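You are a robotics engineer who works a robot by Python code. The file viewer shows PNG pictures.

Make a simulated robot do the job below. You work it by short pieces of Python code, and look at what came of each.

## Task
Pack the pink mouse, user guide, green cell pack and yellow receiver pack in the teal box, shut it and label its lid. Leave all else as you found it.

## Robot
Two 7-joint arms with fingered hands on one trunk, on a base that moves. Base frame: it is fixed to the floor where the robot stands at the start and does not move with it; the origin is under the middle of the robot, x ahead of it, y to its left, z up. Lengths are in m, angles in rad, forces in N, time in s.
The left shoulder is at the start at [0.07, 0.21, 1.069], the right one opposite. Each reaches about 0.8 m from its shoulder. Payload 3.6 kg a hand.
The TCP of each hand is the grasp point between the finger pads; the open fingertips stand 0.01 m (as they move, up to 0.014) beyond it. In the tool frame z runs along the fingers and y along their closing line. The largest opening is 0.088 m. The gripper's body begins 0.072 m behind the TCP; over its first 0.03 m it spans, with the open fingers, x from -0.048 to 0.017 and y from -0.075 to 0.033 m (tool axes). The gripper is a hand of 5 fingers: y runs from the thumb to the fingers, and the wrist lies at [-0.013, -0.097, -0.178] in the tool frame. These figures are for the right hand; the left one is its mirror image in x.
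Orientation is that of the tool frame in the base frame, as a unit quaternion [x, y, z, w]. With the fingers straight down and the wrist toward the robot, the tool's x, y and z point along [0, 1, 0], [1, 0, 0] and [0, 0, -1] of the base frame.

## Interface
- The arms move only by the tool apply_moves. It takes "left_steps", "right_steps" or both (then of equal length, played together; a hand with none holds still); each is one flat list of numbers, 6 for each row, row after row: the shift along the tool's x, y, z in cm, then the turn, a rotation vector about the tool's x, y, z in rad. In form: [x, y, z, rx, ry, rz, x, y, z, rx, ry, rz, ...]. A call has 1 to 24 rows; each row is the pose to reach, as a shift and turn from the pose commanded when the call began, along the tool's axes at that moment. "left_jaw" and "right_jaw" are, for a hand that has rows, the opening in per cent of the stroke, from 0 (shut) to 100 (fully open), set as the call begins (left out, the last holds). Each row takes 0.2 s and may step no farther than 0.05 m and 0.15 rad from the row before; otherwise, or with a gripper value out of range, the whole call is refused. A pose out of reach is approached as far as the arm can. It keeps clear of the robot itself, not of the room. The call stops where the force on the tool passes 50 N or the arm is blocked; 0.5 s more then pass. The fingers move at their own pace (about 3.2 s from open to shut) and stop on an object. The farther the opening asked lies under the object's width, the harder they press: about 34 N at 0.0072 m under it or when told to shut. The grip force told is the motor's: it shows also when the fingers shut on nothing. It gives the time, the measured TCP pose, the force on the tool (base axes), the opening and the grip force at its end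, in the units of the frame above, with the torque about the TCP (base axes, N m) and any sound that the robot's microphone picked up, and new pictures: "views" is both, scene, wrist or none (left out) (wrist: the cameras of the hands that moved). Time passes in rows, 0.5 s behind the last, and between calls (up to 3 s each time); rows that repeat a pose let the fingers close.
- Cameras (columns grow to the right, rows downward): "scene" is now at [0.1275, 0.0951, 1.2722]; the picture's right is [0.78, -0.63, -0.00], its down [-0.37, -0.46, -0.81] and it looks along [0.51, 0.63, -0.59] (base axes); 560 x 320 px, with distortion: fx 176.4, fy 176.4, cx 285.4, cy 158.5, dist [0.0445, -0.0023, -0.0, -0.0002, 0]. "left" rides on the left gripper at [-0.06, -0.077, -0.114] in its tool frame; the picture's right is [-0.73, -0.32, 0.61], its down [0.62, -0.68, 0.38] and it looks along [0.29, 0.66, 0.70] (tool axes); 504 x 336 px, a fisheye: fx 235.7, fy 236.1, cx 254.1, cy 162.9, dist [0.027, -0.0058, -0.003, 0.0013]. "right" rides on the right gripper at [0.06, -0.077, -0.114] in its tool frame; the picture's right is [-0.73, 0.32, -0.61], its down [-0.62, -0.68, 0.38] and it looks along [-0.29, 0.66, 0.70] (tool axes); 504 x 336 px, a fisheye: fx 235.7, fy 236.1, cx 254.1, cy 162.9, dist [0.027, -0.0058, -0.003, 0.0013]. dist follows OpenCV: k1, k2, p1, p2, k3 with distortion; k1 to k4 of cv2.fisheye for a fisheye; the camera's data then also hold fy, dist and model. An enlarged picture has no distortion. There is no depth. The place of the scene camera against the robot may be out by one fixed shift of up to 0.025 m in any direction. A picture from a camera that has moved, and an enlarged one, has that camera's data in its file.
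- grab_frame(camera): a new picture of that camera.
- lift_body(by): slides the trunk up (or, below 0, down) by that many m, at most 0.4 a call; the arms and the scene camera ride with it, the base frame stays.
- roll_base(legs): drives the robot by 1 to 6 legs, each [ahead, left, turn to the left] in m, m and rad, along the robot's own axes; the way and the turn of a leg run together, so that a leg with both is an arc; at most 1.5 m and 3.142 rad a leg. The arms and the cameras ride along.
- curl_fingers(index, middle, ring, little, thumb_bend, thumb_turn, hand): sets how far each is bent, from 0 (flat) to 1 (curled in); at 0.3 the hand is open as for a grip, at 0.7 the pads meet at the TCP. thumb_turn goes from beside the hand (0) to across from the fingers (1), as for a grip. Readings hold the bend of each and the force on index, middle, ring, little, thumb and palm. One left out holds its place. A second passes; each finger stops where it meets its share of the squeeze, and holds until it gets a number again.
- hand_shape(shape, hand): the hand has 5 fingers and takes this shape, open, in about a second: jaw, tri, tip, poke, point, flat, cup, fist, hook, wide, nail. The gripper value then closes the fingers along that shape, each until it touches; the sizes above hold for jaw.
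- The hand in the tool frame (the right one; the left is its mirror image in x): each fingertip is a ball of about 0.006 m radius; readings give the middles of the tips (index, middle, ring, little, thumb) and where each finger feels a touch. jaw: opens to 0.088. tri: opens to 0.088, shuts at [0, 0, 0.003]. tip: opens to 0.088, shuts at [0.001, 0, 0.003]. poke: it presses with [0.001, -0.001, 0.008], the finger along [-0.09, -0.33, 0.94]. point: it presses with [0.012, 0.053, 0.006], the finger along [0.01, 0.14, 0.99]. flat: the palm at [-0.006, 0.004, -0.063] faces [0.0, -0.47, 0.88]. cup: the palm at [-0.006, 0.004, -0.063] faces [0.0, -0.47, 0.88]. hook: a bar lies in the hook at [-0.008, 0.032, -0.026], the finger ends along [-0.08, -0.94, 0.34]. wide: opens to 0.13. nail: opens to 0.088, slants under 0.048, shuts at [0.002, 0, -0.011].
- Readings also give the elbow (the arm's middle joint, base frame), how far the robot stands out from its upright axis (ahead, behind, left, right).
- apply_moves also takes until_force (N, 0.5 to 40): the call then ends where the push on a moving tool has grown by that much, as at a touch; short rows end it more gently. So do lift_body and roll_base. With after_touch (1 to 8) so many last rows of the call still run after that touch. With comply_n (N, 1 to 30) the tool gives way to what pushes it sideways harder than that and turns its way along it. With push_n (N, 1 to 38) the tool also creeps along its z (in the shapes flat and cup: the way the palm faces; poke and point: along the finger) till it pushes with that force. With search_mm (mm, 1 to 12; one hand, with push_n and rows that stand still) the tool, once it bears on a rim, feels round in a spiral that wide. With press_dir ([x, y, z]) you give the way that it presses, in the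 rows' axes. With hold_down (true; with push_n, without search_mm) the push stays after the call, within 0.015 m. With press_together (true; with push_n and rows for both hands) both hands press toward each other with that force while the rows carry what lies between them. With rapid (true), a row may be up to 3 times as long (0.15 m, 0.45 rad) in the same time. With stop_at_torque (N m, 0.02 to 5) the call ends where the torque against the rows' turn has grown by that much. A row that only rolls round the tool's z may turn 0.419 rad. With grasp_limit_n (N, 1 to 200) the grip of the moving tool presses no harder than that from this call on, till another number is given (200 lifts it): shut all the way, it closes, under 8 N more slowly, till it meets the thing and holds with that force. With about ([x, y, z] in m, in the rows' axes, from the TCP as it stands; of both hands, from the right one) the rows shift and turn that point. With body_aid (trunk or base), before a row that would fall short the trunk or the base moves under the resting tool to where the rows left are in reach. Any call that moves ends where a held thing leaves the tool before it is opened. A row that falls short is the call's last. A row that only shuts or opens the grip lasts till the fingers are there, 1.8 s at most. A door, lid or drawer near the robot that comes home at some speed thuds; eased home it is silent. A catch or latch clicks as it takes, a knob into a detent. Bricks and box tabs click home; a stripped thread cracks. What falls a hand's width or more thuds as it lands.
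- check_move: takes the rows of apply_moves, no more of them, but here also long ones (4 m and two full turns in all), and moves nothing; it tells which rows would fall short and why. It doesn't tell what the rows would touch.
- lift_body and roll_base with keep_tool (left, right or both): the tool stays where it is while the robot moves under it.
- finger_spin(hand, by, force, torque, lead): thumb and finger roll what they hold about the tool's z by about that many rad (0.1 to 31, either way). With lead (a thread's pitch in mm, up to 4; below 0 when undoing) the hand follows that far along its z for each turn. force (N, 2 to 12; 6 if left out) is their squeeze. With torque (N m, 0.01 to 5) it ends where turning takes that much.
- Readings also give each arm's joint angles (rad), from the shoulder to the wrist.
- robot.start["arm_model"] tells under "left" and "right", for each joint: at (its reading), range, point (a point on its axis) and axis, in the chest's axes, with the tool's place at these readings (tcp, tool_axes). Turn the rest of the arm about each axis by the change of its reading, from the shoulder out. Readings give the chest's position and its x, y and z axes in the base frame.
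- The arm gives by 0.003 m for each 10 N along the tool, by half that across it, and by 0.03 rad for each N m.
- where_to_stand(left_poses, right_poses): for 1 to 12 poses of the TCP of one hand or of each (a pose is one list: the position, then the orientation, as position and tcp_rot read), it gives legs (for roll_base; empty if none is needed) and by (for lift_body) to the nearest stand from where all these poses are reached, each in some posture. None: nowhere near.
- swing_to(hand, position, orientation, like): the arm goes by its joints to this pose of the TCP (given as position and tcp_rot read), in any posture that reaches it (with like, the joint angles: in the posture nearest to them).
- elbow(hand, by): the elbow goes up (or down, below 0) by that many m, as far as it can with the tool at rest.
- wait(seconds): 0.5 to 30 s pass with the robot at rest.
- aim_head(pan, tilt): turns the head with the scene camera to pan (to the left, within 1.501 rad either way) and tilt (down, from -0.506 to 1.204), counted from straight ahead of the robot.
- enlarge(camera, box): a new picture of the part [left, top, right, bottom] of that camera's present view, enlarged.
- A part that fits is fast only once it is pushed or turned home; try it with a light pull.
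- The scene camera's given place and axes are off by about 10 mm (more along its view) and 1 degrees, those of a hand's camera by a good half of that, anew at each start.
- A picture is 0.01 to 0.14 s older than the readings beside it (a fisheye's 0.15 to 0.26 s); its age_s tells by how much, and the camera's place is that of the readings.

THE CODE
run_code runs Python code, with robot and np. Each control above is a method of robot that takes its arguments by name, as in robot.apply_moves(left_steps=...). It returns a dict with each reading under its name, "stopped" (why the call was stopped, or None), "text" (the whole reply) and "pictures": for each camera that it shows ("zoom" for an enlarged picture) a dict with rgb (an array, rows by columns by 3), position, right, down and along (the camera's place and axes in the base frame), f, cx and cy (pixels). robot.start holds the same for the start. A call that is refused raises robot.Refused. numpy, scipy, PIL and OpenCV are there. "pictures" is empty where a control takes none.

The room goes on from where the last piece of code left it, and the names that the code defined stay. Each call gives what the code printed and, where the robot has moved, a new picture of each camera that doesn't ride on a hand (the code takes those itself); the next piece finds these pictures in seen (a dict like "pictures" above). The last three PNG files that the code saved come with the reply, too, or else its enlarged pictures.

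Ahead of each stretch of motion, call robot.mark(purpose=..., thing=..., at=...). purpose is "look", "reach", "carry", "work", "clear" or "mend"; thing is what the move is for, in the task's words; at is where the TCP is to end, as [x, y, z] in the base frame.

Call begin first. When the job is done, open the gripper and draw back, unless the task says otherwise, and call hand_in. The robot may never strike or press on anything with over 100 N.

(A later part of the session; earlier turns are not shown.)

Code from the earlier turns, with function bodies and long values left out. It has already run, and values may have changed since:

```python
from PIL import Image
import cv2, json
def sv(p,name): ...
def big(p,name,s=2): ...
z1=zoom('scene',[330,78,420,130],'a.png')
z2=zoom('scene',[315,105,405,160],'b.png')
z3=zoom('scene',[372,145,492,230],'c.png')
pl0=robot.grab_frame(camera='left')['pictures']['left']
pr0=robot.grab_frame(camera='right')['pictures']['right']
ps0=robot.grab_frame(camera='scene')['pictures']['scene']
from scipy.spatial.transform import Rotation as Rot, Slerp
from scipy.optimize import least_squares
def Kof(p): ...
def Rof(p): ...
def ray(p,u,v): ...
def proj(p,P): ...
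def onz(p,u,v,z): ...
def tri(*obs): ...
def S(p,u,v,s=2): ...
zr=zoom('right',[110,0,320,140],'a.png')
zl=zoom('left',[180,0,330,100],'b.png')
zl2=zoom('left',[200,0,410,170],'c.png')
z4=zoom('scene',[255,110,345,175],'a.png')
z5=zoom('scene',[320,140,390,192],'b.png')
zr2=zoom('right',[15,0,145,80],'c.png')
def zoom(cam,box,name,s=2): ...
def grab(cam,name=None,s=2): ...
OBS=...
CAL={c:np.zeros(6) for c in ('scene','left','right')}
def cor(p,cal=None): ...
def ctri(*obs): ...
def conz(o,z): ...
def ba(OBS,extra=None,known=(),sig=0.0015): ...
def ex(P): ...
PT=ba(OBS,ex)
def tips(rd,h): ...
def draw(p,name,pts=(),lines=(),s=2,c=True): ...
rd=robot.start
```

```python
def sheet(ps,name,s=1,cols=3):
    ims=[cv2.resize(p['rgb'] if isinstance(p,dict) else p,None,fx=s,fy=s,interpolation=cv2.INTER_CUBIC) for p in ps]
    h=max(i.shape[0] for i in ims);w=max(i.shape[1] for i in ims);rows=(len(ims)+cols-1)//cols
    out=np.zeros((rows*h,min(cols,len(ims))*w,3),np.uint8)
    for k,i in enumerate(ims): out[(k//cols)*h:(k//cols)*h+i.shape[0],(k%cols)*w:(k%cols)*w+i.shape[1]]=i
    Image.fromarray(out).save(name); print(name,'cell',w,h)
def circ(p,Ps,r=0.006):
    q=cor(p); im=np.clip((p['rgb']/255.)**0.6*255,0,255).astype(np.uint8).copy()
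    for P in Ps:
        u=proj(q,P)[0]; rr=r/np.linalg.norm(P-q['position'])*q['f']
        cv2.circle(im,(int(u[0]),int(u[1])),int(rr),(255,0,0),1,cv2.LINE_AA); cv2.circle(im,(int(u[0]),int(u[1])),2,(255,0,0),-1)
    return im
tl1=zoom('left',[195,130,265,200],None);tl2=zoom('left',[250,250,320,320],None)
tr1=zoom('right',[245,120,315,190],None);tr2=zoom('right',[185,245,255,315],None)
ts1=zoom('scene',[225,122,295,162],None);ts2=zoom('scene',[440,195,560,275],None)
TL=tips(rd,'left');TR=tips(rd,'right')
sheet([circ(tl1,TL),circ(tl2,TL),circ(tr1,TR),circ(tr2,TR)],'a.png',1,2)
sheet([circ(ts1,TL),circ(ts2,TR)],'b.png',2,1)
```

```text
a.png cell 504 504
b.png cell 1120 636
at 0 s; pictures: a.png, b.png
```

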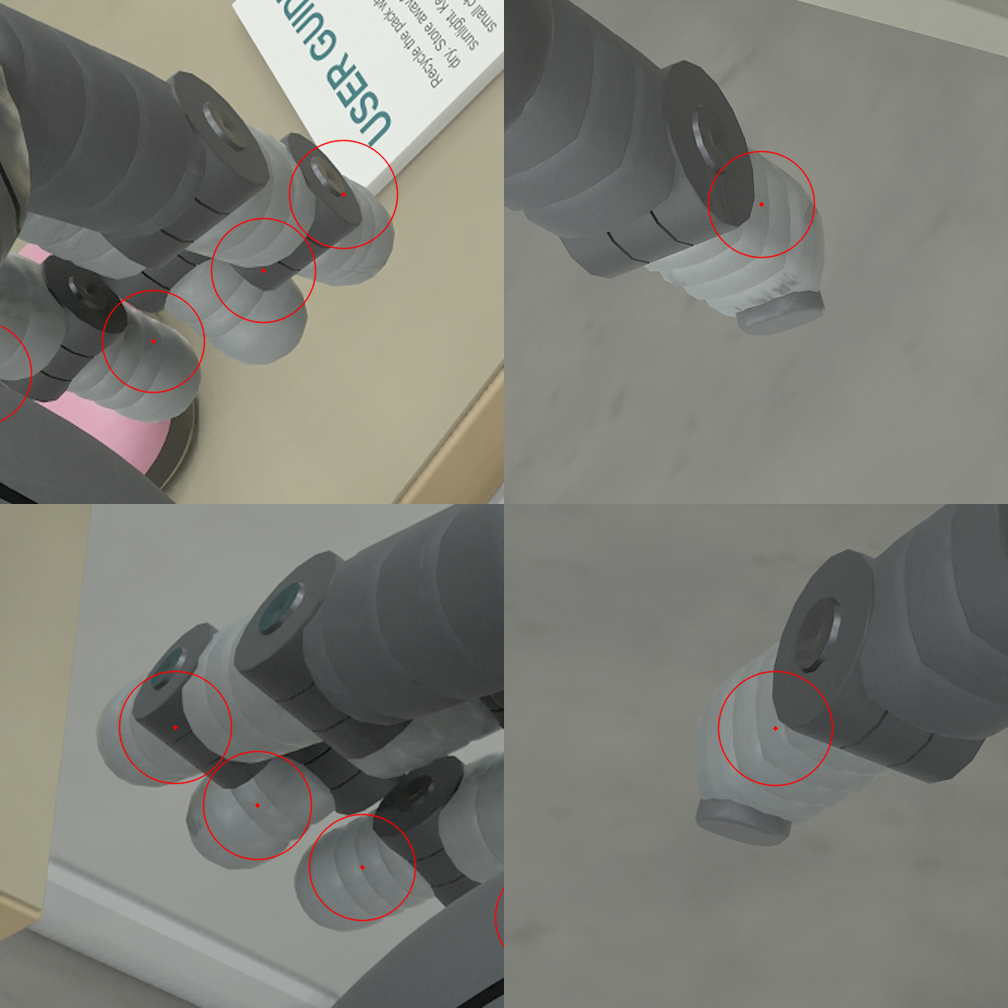

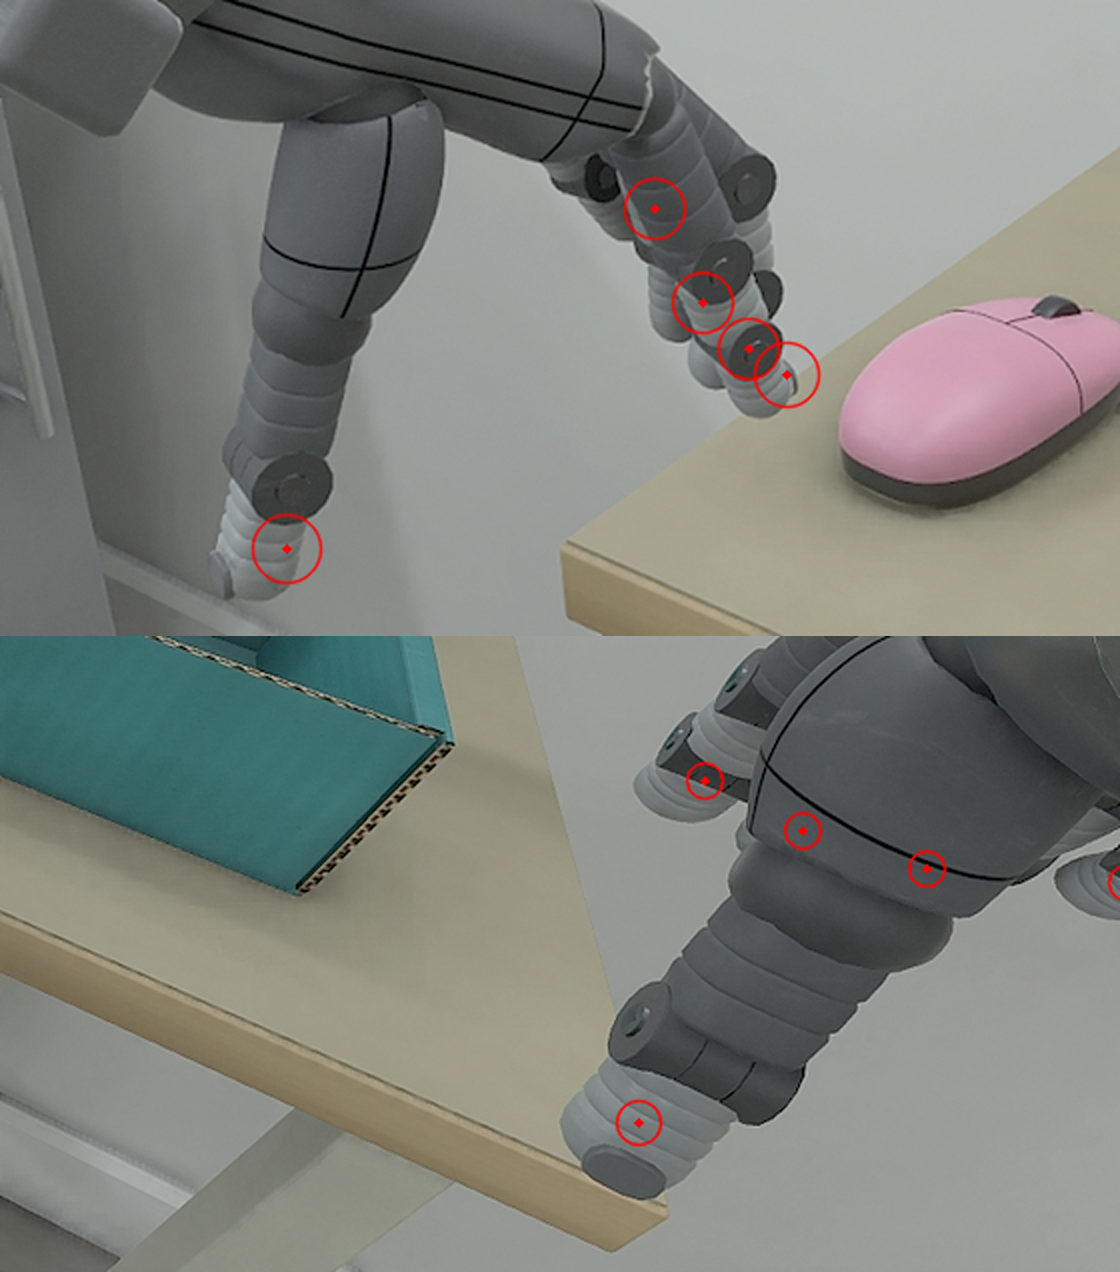

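```python
JAW={'right':np.array([[0.005,0.049,0.002],[-0.009,0.05,0.003],[-0.023,0.05,0],[-0.036,0.048,-0.016],[0,-0.05,0.001]])}
JAW['left']=JAW['right']*[-1,1,1]
def pose(rd,h): return np.array(rd[h+'_position']),Rot.from_quat(rd[h+'_tcp_rot']).as_matrix()
p,R=pose(rd,'left');TL=p+JAW['left']@R.T
p,R=pose(rd,'right');TR=p+JAW['right']@R.T
KN=[((tl1,342,234),TL[0],.009),((tl1,254,312),TL[1],.009),((tl1,149,370),TL[2],.009),((tl2,264,255),TL[4],.02),
    ((tr1,150,230),TR[0],.009),((tr1,242,312),TR[1],.009),((tr1,347,374),TR[2],.009),((tr2,251,262),TR[4],.02),
    (S(ts1,760,388),TL[0],.004),(S(ts1,715,360),TL[1],.004),(S(ts1,675,315),TL[2],.004),(S(ts1,268,566),TL[4],.005),
    (S(ts2,672,157),TR[0],.005),(S(ts2,620,495),TR[4],.008)]
PT=ba(OBS,ex,KN)
for n in OBS: print(n,PT[n],ctri(*OBS[n])[1])
zt=PT['FLB'][2]
print('table FL',conz(S(z4,172,450),zt),'BL',conz(S(z4,703,72),zt),'FR',conz(S(ts2,668,1205-636),zt), conz(S(pr0,500,352),zt))
print('mouse rear',conz(S(z4,365,408),zt+.008),'front',conz(S(z4,512,318),zt+.012),'wheel',conz(S(z4,475,303),zt+.028))
print('green',[conz(S(z4,*u),zt+.014) for u in [(735,107),(778,105),(797,143),(752,146)]])
print('guide A',conz(S(z4,545,481),PT['GB'][2]))
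zb=zoom('scene',[370,88,530,235],'a.png')
```

```text
cost 13.459744226612681
scene [-0.0139  0.0177  0.0097 -0.007  -0.0074 -0.0113]
left [-0.0037 -0.0062 -0.0017  0.0055  0.0112 -0.0037]
right [ 0.0011  0.0003  0.0054 -0.0085 -0.0038 -0.0007]
FLT [0.6255 0.2417 0.8813] [0.0009, 0.0003, 0.0002, 0.001]
FLB [0.6261 0.2419 0.7972] [0.0001, 0.0004, 0.0004]
FRT [0.6908 0.0307 0.8813] [0.0, 0.0]
FRB [0.6909 0.0308 0.7972] [0.0001, 0.0001]
LTL [0.6334 0.3901 0.8723] [0.0003, 0.0003, 0.0002]
LTR [0.6511 0.3322 0.8723] [0.0005, 0.0004, 0.0001]
LBR [0.5648 0.3057 0.8709] [0.0001, 0.0001, 0.0001]
LBL [0.5466 0.3634 0.8709] [0.0001, 0.0, 0.0]
GB [0.6398 0.5537 0.801 ] [0.0001, 0.0003, 0.0003]
GC [0.6446 0.4831 0.8011] [0.0, 0.0]
GD [0.5449 0.4743 0.8008] [0.0008, 0.0007, 0.0004]
BRD [0.7111 0.5913 0.8032] [0.0001, 0.0004, 0.0003]
Y1 [0.7083 0.6859 0.8039] [0.0004, 0.0004]
Y2 [0.7248 0.6639 0.8039] [0.0002, 0.0002]
Y3 [0.693  0.642  0.8038] [0.0016, 0.0016]
Y4 [0.6741 0.6632 0.8039] [0.0004, 0.0004]
table FL [0.4251 0.6696 0.7972] BL [0.9221 0.8194 0.7972] FR [ 0.6484 -0.068   0.7972] [ 0.6481 -0.0651  0.7972]
mouse rear [0.5072 0.6335 0.8052] front [0.6084 0.6474 0.8092] wheel [0.5857 0.6492 0.8252]
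green [array([0.8745, 0.7485, 0.8112]), array([0.8974, 0.7345, 0.8112]), array([0.8664, 0.6917, 0.8112]), array([0.8426, 0.705 , 0.8112])]
guide A [0.5388 0.5444 0.801 ]
at 0 s; pictures: a.png
```

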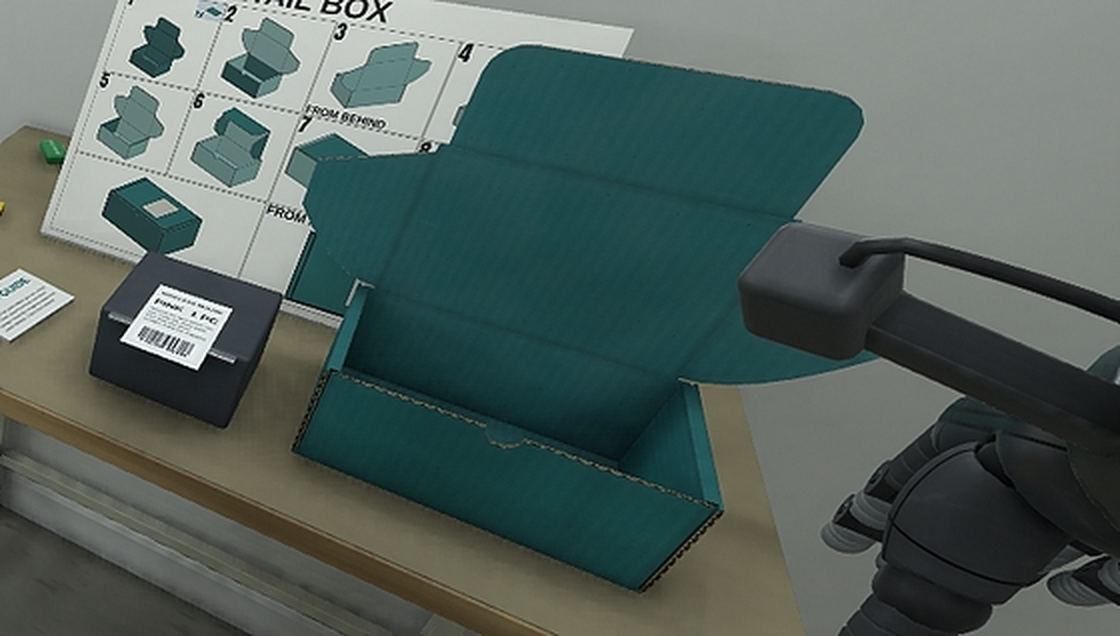

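```python
H0=np.arctan2(*(PT['FRT']-PT['FLT'])[:2]*[1,-1]); O0=(PT['FLT']+PT['FRT'])/2*[1,1,0]
def Rz(a): return Rot.from_rotvec([0,0,a]).as_matrix()
RT=Rz(H0)
def toT(P): return (np.array(P)-O0)@RT
def frT(P): return np.array(P)@RT.T+O0
print(H0,O0)
for n in PT: print(n,toT(PT[n]))
print('BLT',toT(conz(S(zr,326,282),.8813)),toT(conz(S(zl2,327,258),.8813)),'BRT',toT(conz(S(zr,718,578),.8813)),toT(conz(S(z3,872,238),.8813)))
print('inner FL',toT(conz(S(zr,218,450),.8813)),'inner FR',toT(conz(S(zr,678,740),.8813)))
for n,o in dict(wingtip=[S(zb,318,159),S(zr2,891,493)],wing2=[S(zb,304,201),S(zr2,876,583),S(zl2,141,178)],wing3=[S(zl2,190,258),S(zr2,920,712),S(zr,258,172)],
   boardTL=[S(z1,139,8),S(pl0,233,110)]).items():
    P,e=ctri(*o);print(n,toT(P),e)
def onv(o,v):
    a,d=ray(cor(o[0]),o[1],o[2]); a=toT(a); d=d@RT; return a+d*(v-a[1])/d[1]
def onu(o,u):
    a,d=ray(cor(o[0]),o[1],o[2]); a=toT(a); d=d@RT; return a+d*(u-a[0])/d[0]
print('lid TL',onv(S(zb,437,143),.099),'lid TR',onv(S(zr,873,368),-.099),onv(S(zr,865,380),-.096))
for z in (.15,.25,.35):
    print(z,[conz(S(pr0,*u),z)[:2] for u in [(48,592),(95,562),(160,585),(240,640)]],[conz(S(pl0,*u),z)[:2] for u in [(1005,378),(925,470),(935,520),(975,590)]])
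AM=robot.start['arm_model']
def fk(h,q):
    m=AM[h];R=np.eye(3);t=np.zeros(3);pts=[]
    for i in range(7):
        p=np.array(m['point'][i]);pts.append(R@p+t)
        Ri=Rot.from_rotvec(np.array(m['axis'][i])*(q[i]-m['at'][i])).as_matrix()
        t=t+R@(p-Ri@p);R=R@Ri
    return R@np.array(m['tcp'])+t,R@np.array(m['tool_axes']).T,np.array(pts)
def down(hd):  # tool rotation (T frame), fingers down, y at heading hd (deg)
    return Rz(np.radians(hd))@np.array([[0,1,0],[1,0,0],[0,0,-1.]])
def PS(P,R): return list(frT(P))+list(Rot.from_matrix(RT@R).as_quat())
poses=[PS([.054,.511,.812],down(-99)),PS([.049,.38,.807],down(-102)),PS([.375,.495,.808],down(-53)),PS([.196,.492,.807],down(-73)),PS([.07,-.04,.815],down(-90)),PS([.05,-.04,.95],down(-90))]
print(robot.where_to_stand(left_poses=[[float(x) for x in p] for p in poses])['text'])
```

```text
0.30039020153779833 [0.6582 0.1362 0.    ]
FLT [-0.      0.1104  0.8813]
FLB [0.0006 0.1104 0.7972]
FRT [-0.     -0.1104  0.8813]
FRB [ 0.0001 -0.1103  0.7972]
LTL [0.0515 0.2499 0.8723]
LTR [0.0513 0.1894 0.8723]
LBR [-0.0391  0.1895  0.8709]
LBL [-0.0393  0.2501  0.8709]
GB [0.106  0.4043 0.801 ]
GC [0.0897 0.3354 0.8011]
GD [-0.0081  0.3565  0.8008]
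BRD [0.1853 0.4191 0.8032]
Y1 [0.2105 0.5103 0.8039]
Y2 [0.2198 0.4843 0.8039]
Y3 [0.1829 0.4728 0.8038]
Y4 [0.1712 0.4987 0.8039]
BLT [0.1365 0.1089 0.8813] [0.1329 0.1102 0.8813] BRT [ 0.1367 -0.1097  0.8813] [ 0.136  -0.1111  0.8813]
inner FL [0.0035 0.1024 0.8813] inner FR [ 0.0023 -0.1021  0.8813]
wingtip [0.1356 0.1719 0.9787] [0.0002, 0.0002]
wing2 [0.1179 0.1705 0.9606] [0.0102, 0.0115, 0.0214]
wing3 [0.1587 0.1496 0.9031] [0.0272, 0.0152, 0.012]
boardTL [0.3264 0.415  1.0653] [0.0007, 0.0007]
lid TL [0.1561 0.099  1.0042] lid TR [ 0.1355 -0.099   1.0108] [ 0.1233 -0.096   1.0088]
0.15 [array([0.0916, 0.2399]), array([0.2012, 0.1921]), array([0.2415, 0.068 ]), array([ 0.2314, -0.112 ])] [array([ 0.2278, -0.0358]), array([0.214 , 0.2013]), array([0.1298, 0.2377]), array([-0.0264,  0.2418])]
0.25 [array([0.1194, 0.2238]), array([0.2179, 0.1808]), array([0.2541, 0.0693]), array([ 0.245 , -0.0924])] [array([0.2289, 0.0119]), array([0.2165, 0.2238]), array([0.1412, 0.2564]), array([0.0016, 0.26  ])]
0.35 [array([0.1472, 0.2077]), array([0.2346, 0.1696]), array([0.2667, 0.0706]), array([ 0.2587, -0.0729])] [array([0.23  , 0.0595]), array([0.219 , 0.2463]), array([0.1526, 0.2751]), array([0.0296, 0.2783])]
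legs: [[0.375, 0.3, 0.0]]
by: 0.1
at 0 s; pictures: scene
```

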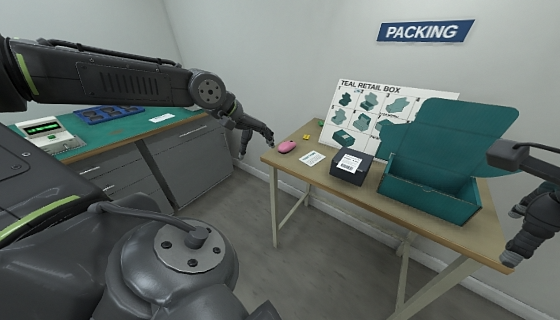

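```python
def ik(h,Pc,Rc,q0=None,n=6,wm=0.004):
    rg=np.array(AM[h]['range']);lo,hi=rg[:,0]+.01,rg[:,1]-.01;mid=(lo+hi)/2;hw=(hi-lo)/2
    def f(q):
        P,R,_=fk(h,q); return np.concatenate([P-Pc,.2*Rot.from_matrix(R@Rc.T).as_rotvec(),wm*((q-mid)/hw)**3])
    best=None;rs=np.random.RandomState(0)
    base=np.array(AM[h]['at'] if q0 is None else q0)
    for k in range(n):
        s=least_squares(f,np.clip(base+(rs.randn(7)*.6 if k else 0),lo+.001,hi-.001),bounds=(lo,hi),max_nfev=40)
        if best is None or s.cost<best.cost: best=s
    return best.x,np.linalg.norm(best.fun[:6])
def ikT(h,st,P,R,**k):
    C=Rz(np.radians(st[2]));c=np.array([st[0],st[1],st[3]])
    q,e=ik(h,C.T@(np.array(P)-c),C.T@R,**k); el=fk(h,q)[2]@C.T+c
    return q,e,el[3]
def rot(ax,deg): 
    ax=np.array(ax,float); return Rot.from_rotvec(ax/np.linalg.norm(ax)*np.radians(deg)).as_matrix()
L=dict(mouse=([.054,.511,.812],down(-99)),guide=([.049,.38,.807],down(-103)),green=([.375,.495,.808],down(-53)),greent=([.375,.495,.808],down(-53)@rot([0,1,0],12)),yel=([.196,.492,.807],down(-71)),box1=([.07,-.04,.815],down(-90)),box2=([.07,.04,.807],down(-90)),box3=([.07,.0,.815],down(-10)),over=([.05,-.04,.95],down(-90)))
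for st in [(-.32,.2,0,1.069),(-.32,.2,0,1.16),(-.33,.25,-17,1.069),(-.33,.25,-17,1.16)]:
    print(st)
    for n,(P,R) in L.items():
        q,e,el=ikT('left',st,P,R,n=2);print(' ',n,round(e,4),q.round(2),el.round(2))
```

```text
(-0.32, 0.2, 0, 1.069)
  mouse 0.0001 [ 1.28  1.44 -1.51  1.9   2.12 -1.22 -1.44] [-0.18  0.71  1.05]
  guide 0.0 [ 1.34  1.19 -1.59  2.09  1.95 -1.04 -1.08] [-0.11  0.68  1.04]
  green 0.0058 [ 1.37  0.38 -1.08  0.23  1.73 -1.2  -1.25] [0.04 0.5  1.02]
  greent 0.0 [ 1.3   0.63 -1.26  0.79  1.71 -0.95 -1.  ] [0.01 0.57 1.01]
  yel 0.0001 [ 1.28  1.13 -1.44  1.53  2.   -1.04 -1.02] [-0.1   0.67  1.03]
  box1 0.0001 [ 1.39 -0.11 -1.62  1.42  1.42 -0.87 -0.04] [0.05 0.35 1.01]
  box2 0.0 [ 1.39  0.15 -1.64  1.7   1.39 -0.85 -0.01] [0.05 0.43 1.01]
  box3 0.0002 [ 1.84 -0.33 -2.    1.65  1.13 -1.22  1.99] [0.02 0.28 1.13]
  over 0.0001 [ 1.77 -0.1  -1.58  1.51  1.74 -0.9   0.05] [0.05 0.35 1.13]
(-0.32, 0.2, 0, 1.16)
  mouse 0.0001 [ 0.94  1.34 -1.39  1.78  2.04 -1.07 -1.57] [-0.17  0.7   1.11]
  guide 0.0 [ 1.02  1.11 -1.49  1.95  1.8  -0.95 -1.19] [-0.11  0.67  1.08]
  green 0.0198 [ 1.21  0.35 -0.96  0.2   1.68 -1.04 -1.35] [0.03 0.49 1.07]
  greent 0.0002 [ 1.12  0.45 -0.97  0.48  1.58 -0.91 -1.27] [0.01 0.52 1.05]
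  yel 0.0 [ 0.98  1.03 -1.27  1.39  1.92 -0.96 -1.15] [-0.1   0.66  1.07]
  box1 0.0001 [ 1.12 -0.13 -1.59  1.29  1.24 -0.85 -0.17] [0.02 0.34 1.03]
  box2 0.0 [ 1.12  0.13 -1.61  1.57  1.21 -0.83 -0.15] [0.03 0.42 1.03]
  box3 0.0175 [ 0.15 -0.39 -0.93  1.57 -0.54 -1.4   0.69] [-0.19  0.27  0.89]
  over 0.0001 [ 1.53 -0.1  -1.63  1.53  1.48 -0.87  0.08] [0.05 0.35 1.15]
(-0.33, 0.25, -17, 1.069)
  mouse 0.0 [ 0.86  1.85 -1.28  2.12  2.25 -0.96 -1.5 ] [-0.15  0.73  1.11]
  guide 0.0001 [ 0.74  1.51 -1.04  2.28  1.86 -0.93 -0.94] [-0.08  0.71  1.05]
  green 0.0001 [ 1.23  1.02 -1.26  0.96  1.9  -1.02 -0.87] [0.04 0.61 1.02]
  greent 0.0 [ 1.13  1.11 -1.19  1.22  1.63 -0.85 -0.71] [0.02 0.64 1.01]
  yel 0.0 [ 0.46  1.52 -0.69  1.79  1.99 -0.9  -0.92] [-0.08  0.71  1.05]
  box1 0.0 [ 1.41  0.12 -1.62  1.51  1.32 -0.85  0.16] [0.09 0.35 1.02]
  box2 0.0 [ 1.39  0.38 -1.63  1.8   1.26 -0.85  0.21] [0.1  0.43 1.02]
  box3 0.0001 [ 1.9  -0.2  -2.12  1.67  1.23 -1.21  2.12] [0.04 0.27 1.15]
  over 0.0 [ 1.78  0.12 -1.63  1.58  1.64 -0.9   0.23] [0.09 0.35 1.13]
(-0.33, 0.25, -17, 1.16)
  mouse 0.0001 [ 0.67  1.69 -1.35  1.99  2.22 -0.76 -1.65] [-0.11  0.72  1.17]
  guide 0.0 [ 0.52  1.38 -1.07  2.14  1.7  -0.79 -1.04] [-0.07  0.7   1.1 ]
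  green 0.0001 [ 0.98  0.87 -1.01  0.75  1.81 -0.97 -1.05] [0.04 0.58 1.05]
  greent 0.0 [ 0.85  0.97 -0.95  1.06  1.56 -0.77 -0.86] [0.02 0.61 1.05]
  yel 0.0 [ 0.23  1.34 -0.59  1.66  1.88 -0.82 -1.02] [-0.08  0.7   1.08]
  box1 0.0 [ 1.15  0.09 -1.56  1.38  1.14 -0.82  0.04] [0.07 0.35 1.03]
  box2 0.0 [ 1.11  0.35 -1.56  1.67  1.07 -0.82  0.09] [0.07 0.43 1.03]
  box3 0.0002 [ 1.59 -0.19 -2.14  1.54  0.96 -1.27  2.13] [0.06 0.26 1.15]
  over 0.0 [ 1.55  0.12 -1.65  1.6   1.38 -0.86  0.27] [0.09 0.35 1.15]
at 0 s; pictures: none, as the robot has not moved
```

```python
RD=dict(robot.start)
def upd(r):
    RD.update({k:v for k,v in r.items() if k!='pictures'}); return r
def cur(h):
    p,R=pose(RD,h); return toT(p),RT.T@R
def dense(wps,blend=0.04):
    # wps: [(P,R)], returns dense samples with rounded corners, and the waypoint parameter of each
    Ps=np.array([w[0] for w in wps],float);sl=Slerp(range(len(wps)),Rot.from_matrix([w[1] for w in wps]))
    t=np.linspace(0,len(wps)-1,200*(len(wps)-1)+1)
    P=np.stack([np.interp(t,range(len(wps)),Ps[:,k]) for k in range(3)],1)
    for i in range(1,len(wps)-1):
        la=np.linalg.norm(Ps[i]-Ps[i-1]);lb=np.linalg.norm(Ps[i+1]-Ps[i])
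        if la<1e-5 or lb<1e-5 or blend<=0: continue
        a=min(.5,blend/la);b=min(.5,blend/lb);A=Ps[i]+(Ps[i-1]-Ps[i])*a;B=Ps[i]+(Ps[i+1]-Ps[i])*b
        m=(t>=i-a)&(t<=i+b);s=np.interp(t[m],[i-a,i,i+b],[0,.5,1])[:,None]
        P[m]=(1-s)**2*A+2*s*(1-s)*Ps[i]+s**2*B
    return P,sl(t)
def plan(paths,v=0.04,w=0.125,blend=0.04,ease=True,n=None):
    D={h:dense([cur(h)]+[(np.array(P,float),R) for P,R in wp],blend) for h,wp in paths.items()}
    ds=np.max([np.maximum(np.linalg.norm(np.diff(P,axis=0),axis=1)/v,(R[:-1].inv()*R[1:]).magnitude()/w) for P,R in D.values()],0)
    s=np.concatenate([[0],np.cumsum(ds+1e-9)])
    if n is None: n=max(1,int(np.ceil(s[-1]+(1 if ease and s[-1]>1 else 0))))
    wt=np.ones(n)
    if ease and n>2: wt[0]=.6;wt[-1]=.4
    tg=np.cumsum(wt)/wt.sum()*s[-1];idx=np.minimum(np.searchsorted(s,tg),len(s)-1);idx[-1]=len(s)-1
    return {h:[(P[i],R[int(i)].as_matrix()) for i in idx] for h,(P,R) in D.items()}
def rows(h,ps):
    p0,R0=cur(h);out=[]
    for P,R in ps: out+=list(R0.T@(np.array(P)-p0)*100)+list(Rot.from_matrix(R0.T@R).as_rotvec())
    return [float(x) for x in out]
def show(r,hs):
    print('t',r['time'],'stopped:',r['stopped'],{k:v for k,v in r.items() if 'sound' in k or 'heard' in k})
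    for h in hs:
        p,R=cur(h);print(h,'T',p,'y',R[:,1].round(3),'z',R[:,2].round(3),'F',r[h+'_contact_force'],'w',r[h+'_grip_width'],'g',r[h+'_gripper_force'],'ff',r[h+'_finger forces'],'q',r[h+'_joint angles'])
    ex_={k:v for k,v in r.items() if k not in robot.start}
    if ex_: print(ex_)
def run(pl,hold=0,**kw):
    a={h+'_steps':rows(h,ps+[ps[-1]]*hold) for h,ps in pl.items()}
    r=upd(robot.apply_moves(**a,**kw));show(r,pl);return r
def chk(pl):
    r=robot.check_move(**{h+'_steps':rows(h,ps) for h,ps in pl.items()});print(len(list(pl.values())[0]),'rows:',r['text']);return r
def mark(purpose,thing,P): robot.mark(purpose=purpose,thing=thing,at=[float(x) for x in frT(P)])
RHS=np.array([[0,1,0],[0,0,1],[1,0,0.]])
Rpark=rot([-np.sin(.87),np.cos(.87),0],28)@RHS
stand=frT([-.33,.25,0]);print(stand)
dT=(stand-[-.0018,.0021,0])@RT
Ppark=np.array([-.09,-.17,1.02])-dT
print(frT(Ppark))
pl=plan({'right':[(Ppark,Rpark)]});chk(pl)
print(ikT('right',(-.33,.25,-17.2,1.069),Ppark+dT,Rpark))
```

```text
[0.269  0.2773 0.    ]
[ 0.3517 -0.3281  1.02  ]
11 rows: every row is in reach
right fingertips at the last pose, as now bent (base frame): [[0.396, -0.315, 1.009], [0.394, -0.32, 0.996], [0.393, -0.328, 0.985], [0.394, -0.348, 0.98], [0.304, -0.34, 1.035]]
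(array([ 1.4731,  1.7958, -1.3863,  1.9077,  2.6302, -1.2137,  0.3262]), np.float64(0.00011071480413307531), array([-0.4556, -0.2526,  1.0777]))
at 0 s; pictures: scene
```

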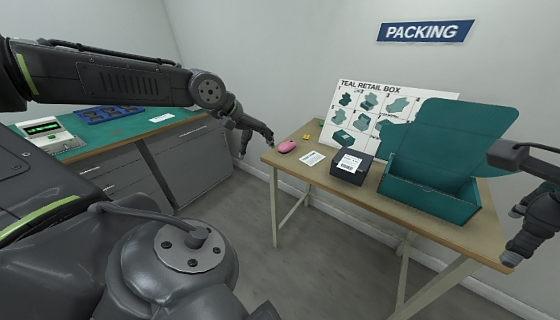

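```python
cab=[conz(S(ps0,445,525,2.5),0),conz(S(ps0,580,435,2.5),0)];leg=conz(S(ps0,688,618,2.5),0);print(cab,leg)
assert min(c[1] for c in cab)>1.1 and leg[1]>.58
pl=plan({'right':[(Ppark,Rpark)],'left':[(np.array([.07,.545,.96])-dT,down(-95))]});c=chk(pl)
assert 'every row is in reach' in c['text']
mark('reach','pink mouse',np.array([.07,.545,.96])-dT)
run(pl)
mark('reach','pink mouse',[.07,.545,.96])
r=upd(robot.roll_base(legs=[[0.27,0.276,0.0]]));show(r,['left','right']);print(r['robot x, y, heading'],r['chest position'],r['head pan, tilt'])
pl1=grab('left','a.png');pr1=grab('right','b.png');ps1=grab('scene','c.png',2.5)
```

```text
[array([0.0071, 1.422 , 0.    ]), array([0.5562, 1.5726, 0.    ])] [0.4629 0.6517 0.    ]
12 rows: every row is in reach
left fingertips at the last pose, as now bent (base frame): [[0.297, 0.352, 0.959], [0.311, 0.354, 0.958], [0.325, 0.357, 0.961], [0.337, 0.362, 0.977], [0.281, 0.45, 0.96]]
right fingertips at the last pose, as now bent (base frame): [[0.396, -0.315, 1.009], [0.394, -0.32, 0.996], [0.393, -0.328, 0.985], [0.394, -0.348, 0.98], [0.304, -0.34, 1.035]]
t 3.8 stopped: None {}
right T [-0.4313 -0.3525  1.0202] y [ 0.951 -0.055 -0.305] z [-0.06   0.932 -0.357] F [0.2, -0.5, -0.5] w 0.0882 g 0.1 ff [0.0, 0.1, 0.0, 0.1, 0.0, 0.1] q [2.039, 1.819, -1.833, 1.923, 2.506, -1.293, 0.449]
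left T [-0.2709  0.3607  0.9607] y [-0.088 -0.996  0.   ] z [ 0.004 -0.001 -1.   ] F [0.4, 0.1, 0.0] w 0.0877 g 0.0 ff [0.0, 0.0, 0.1, 0.1, 0.0, 0.1] q [1.026, 1.988, -0.974, 2.033, 2.423, -1.367, -1.319]
{"left joints allow a turn about the tool's z of": [0.698, -1.222], "right joints allow a turn about the tool's z of": [0.349, -0.873]}
t 6.6 stopped: None {}
left T [0.0621 0.5467 0.9611] y [-0.088 -0.996  0.002] z [ 0.002 -0.002 -1.   ] F [-0.1, 1.1, 0.6] w 0.0877 g 0.0 ff [0.0, 0.0, 0.0, 0.1, 0.1, 0.0] q [1.028, 1.991, -0.976, 2.033, 2.423, -1.367, -1.321]
right T [-0.0982 -0.165   1.0203] y [ 0.951 -0.056 -0.306] z [-0.059  0.933 -0.356] F [-0.6, 0.4, -0.5] w 0.0882 g 0.0 ff [0.1, 0.0, 0.0, 0.0, 0.0, 0.1] q [2.039, 1.819, -1.833, 1.923, 2.506, -1.293, 0.447]
[0.2632, 0.2774, 0.001] [0.2644, 0.278, 1.0688] [0.888, 0.625]
at 7 s; pictures: scene, a.png, b.png, c.png
```

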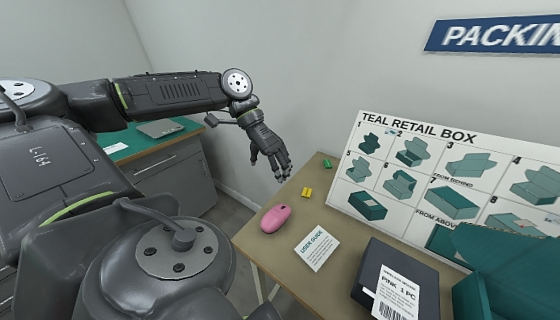

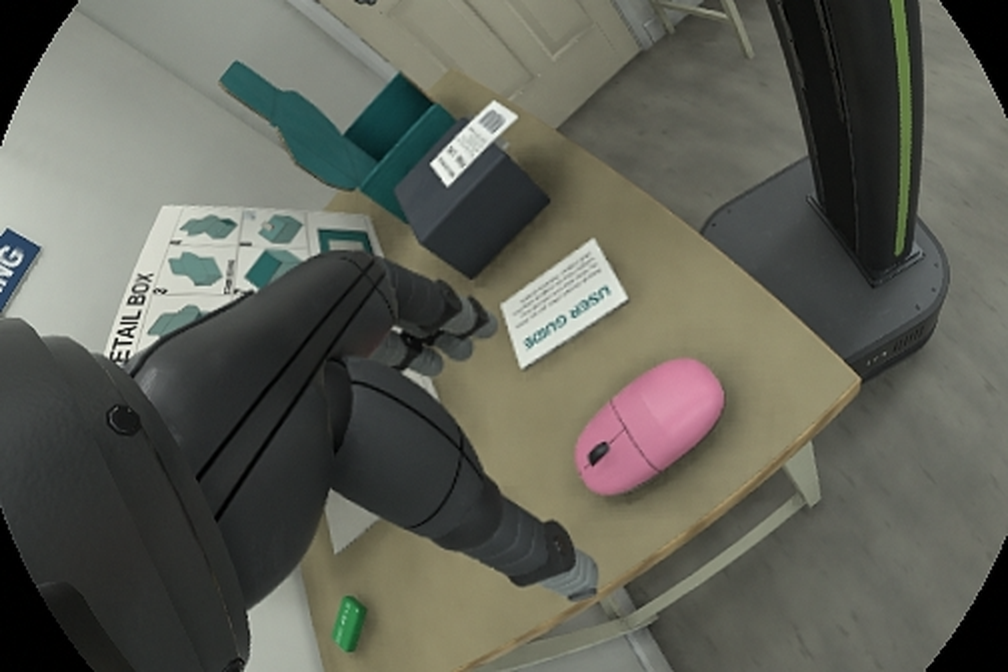

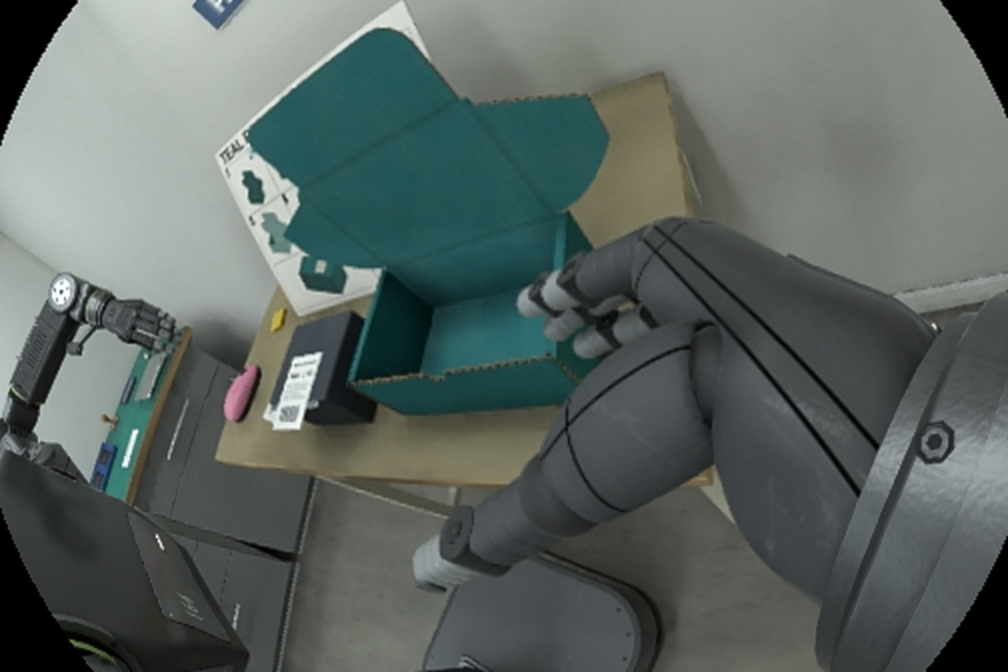

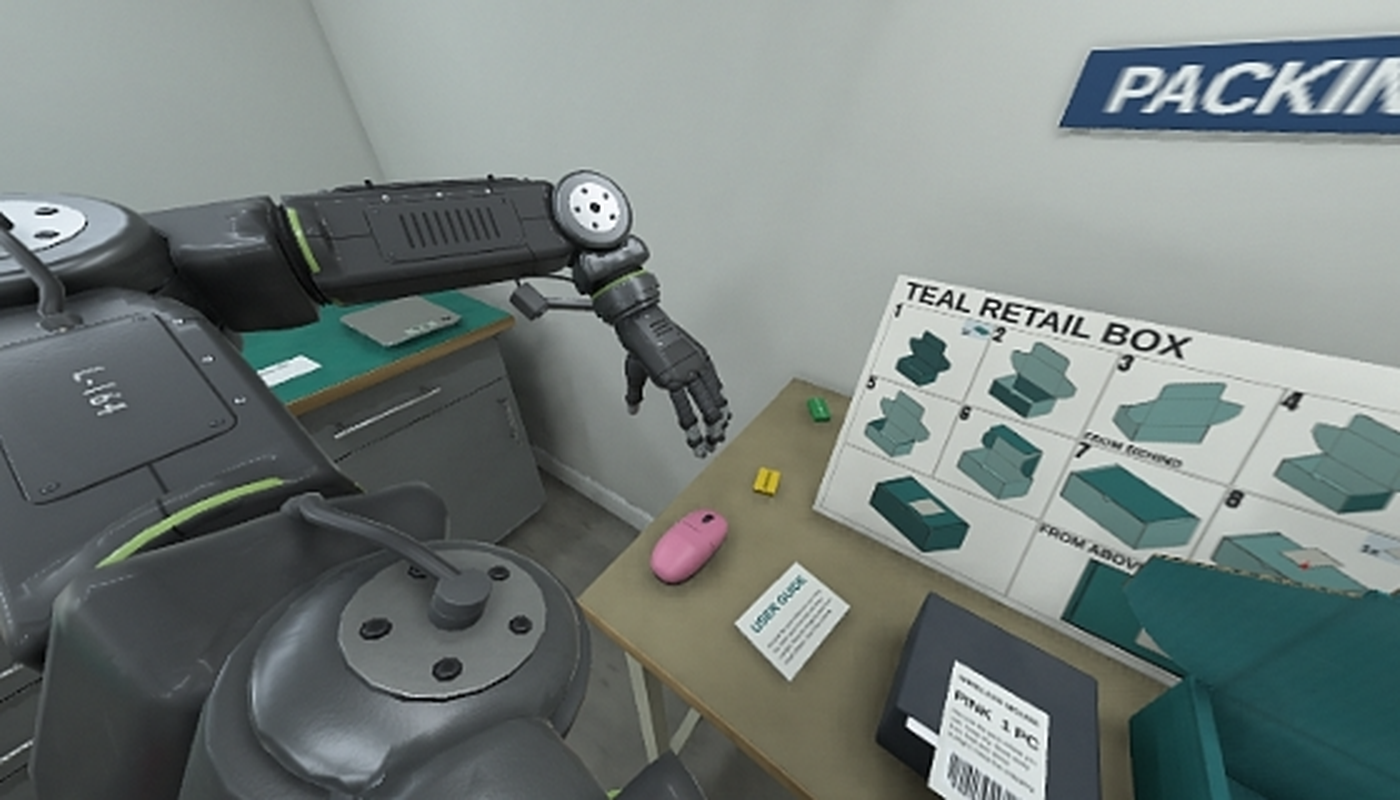

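```python
a1=zoom('left',[235,105,385,255],'a.png')
a2=zoom('scene',[225,140,385,280],'b.png')
a3=zoom('scene',[400,185,560,275],'c.png')
a4=zoom('left',[100,15,280,150],None)
a5=zoom('left',[145,280,205,336],None)
a6=zoom('right',[110,5,320,215],None)
a7=zoom('scene',[280,150,350,205],None)
a8=zoom('left',[110,85,200,145],None)
```

```text
at 7 s; pictures: a.png, b.png, c.png
```

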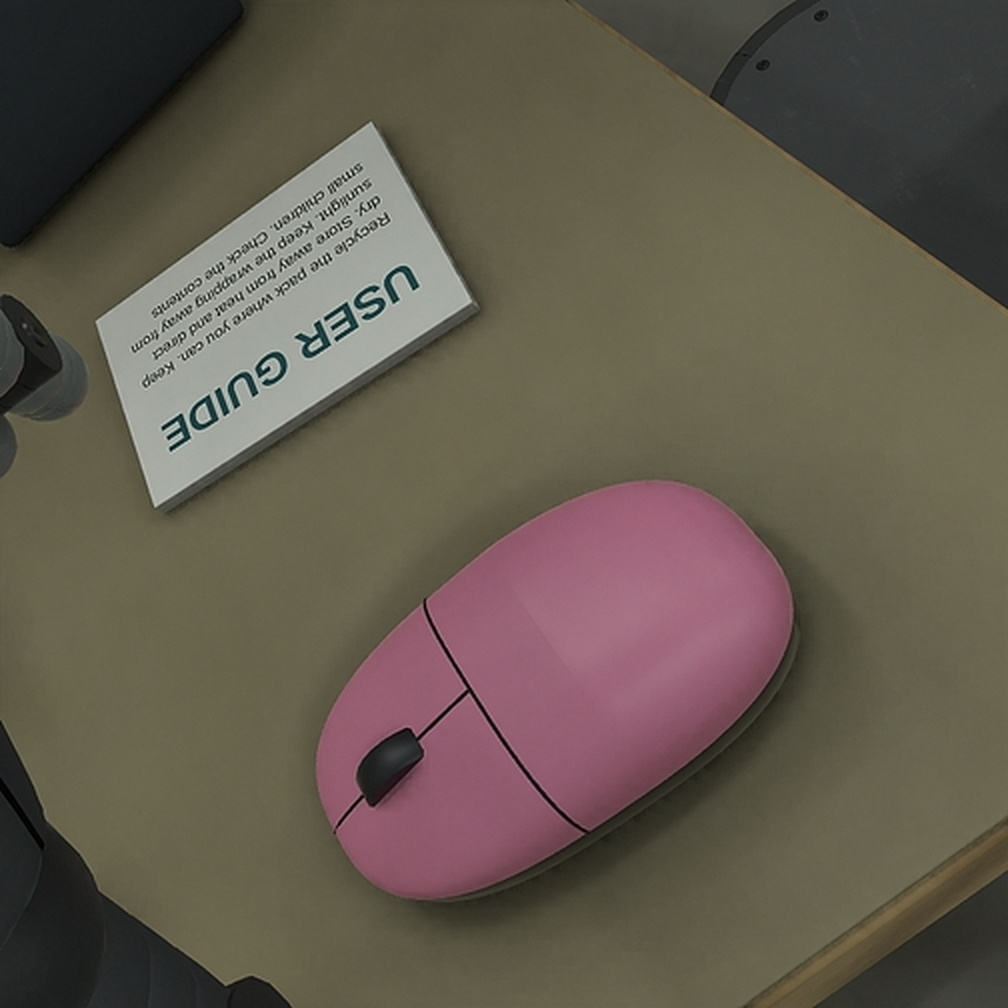

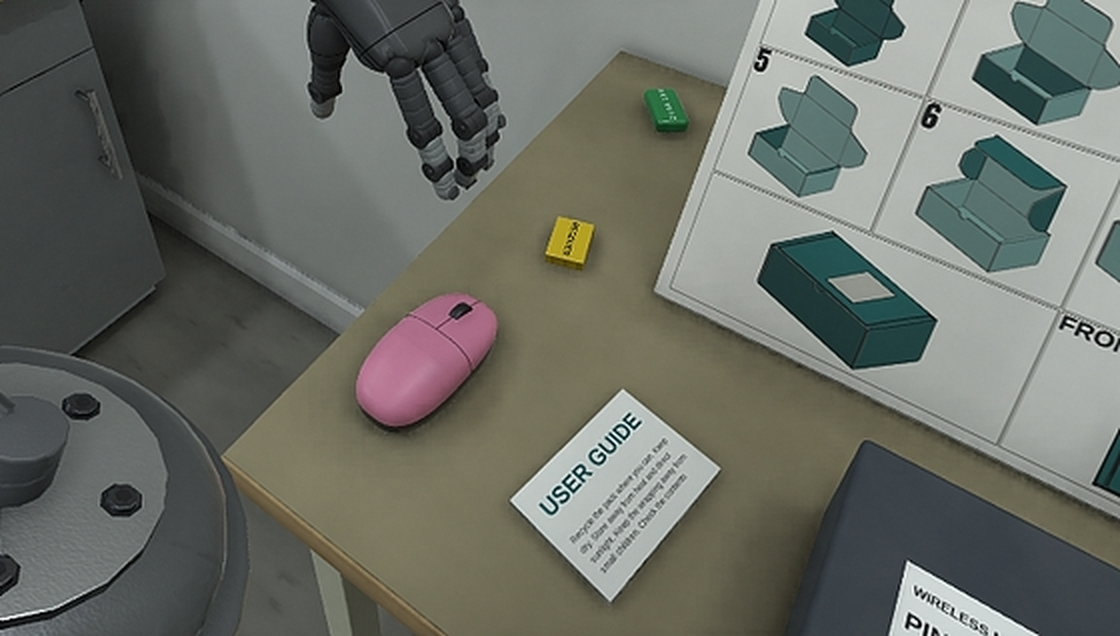

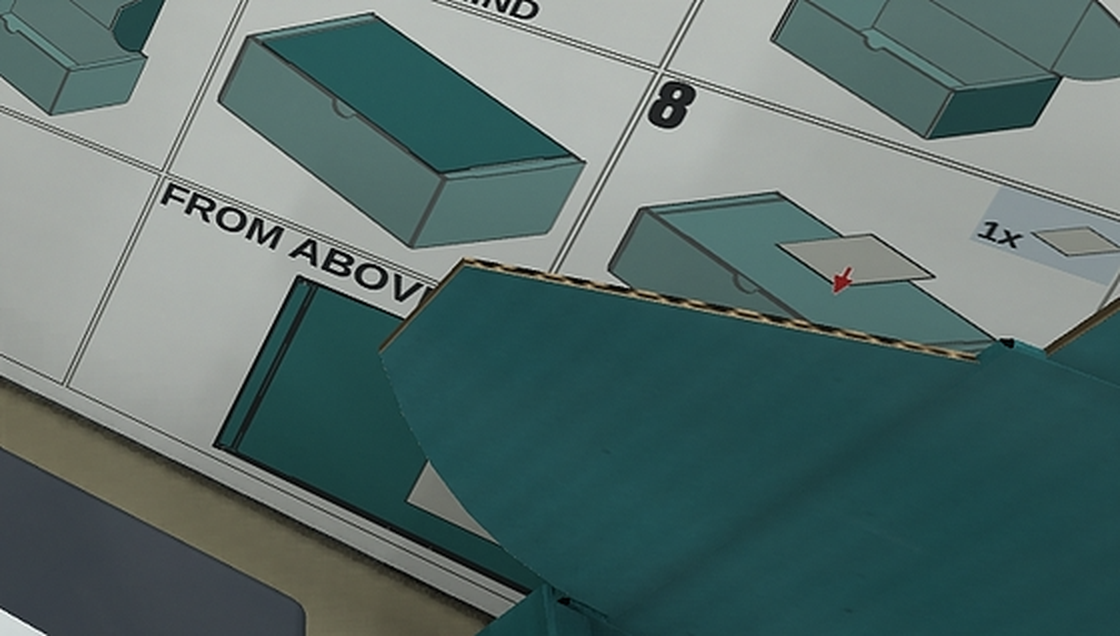

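```python
big(a4,'a.png');big(a6,'b.png');sheet([a5,a7,a8],'c.png',1,2)
```

```text
c.png cell 560 504
at 7 s; pictures: a.png, b.png, c.png
```

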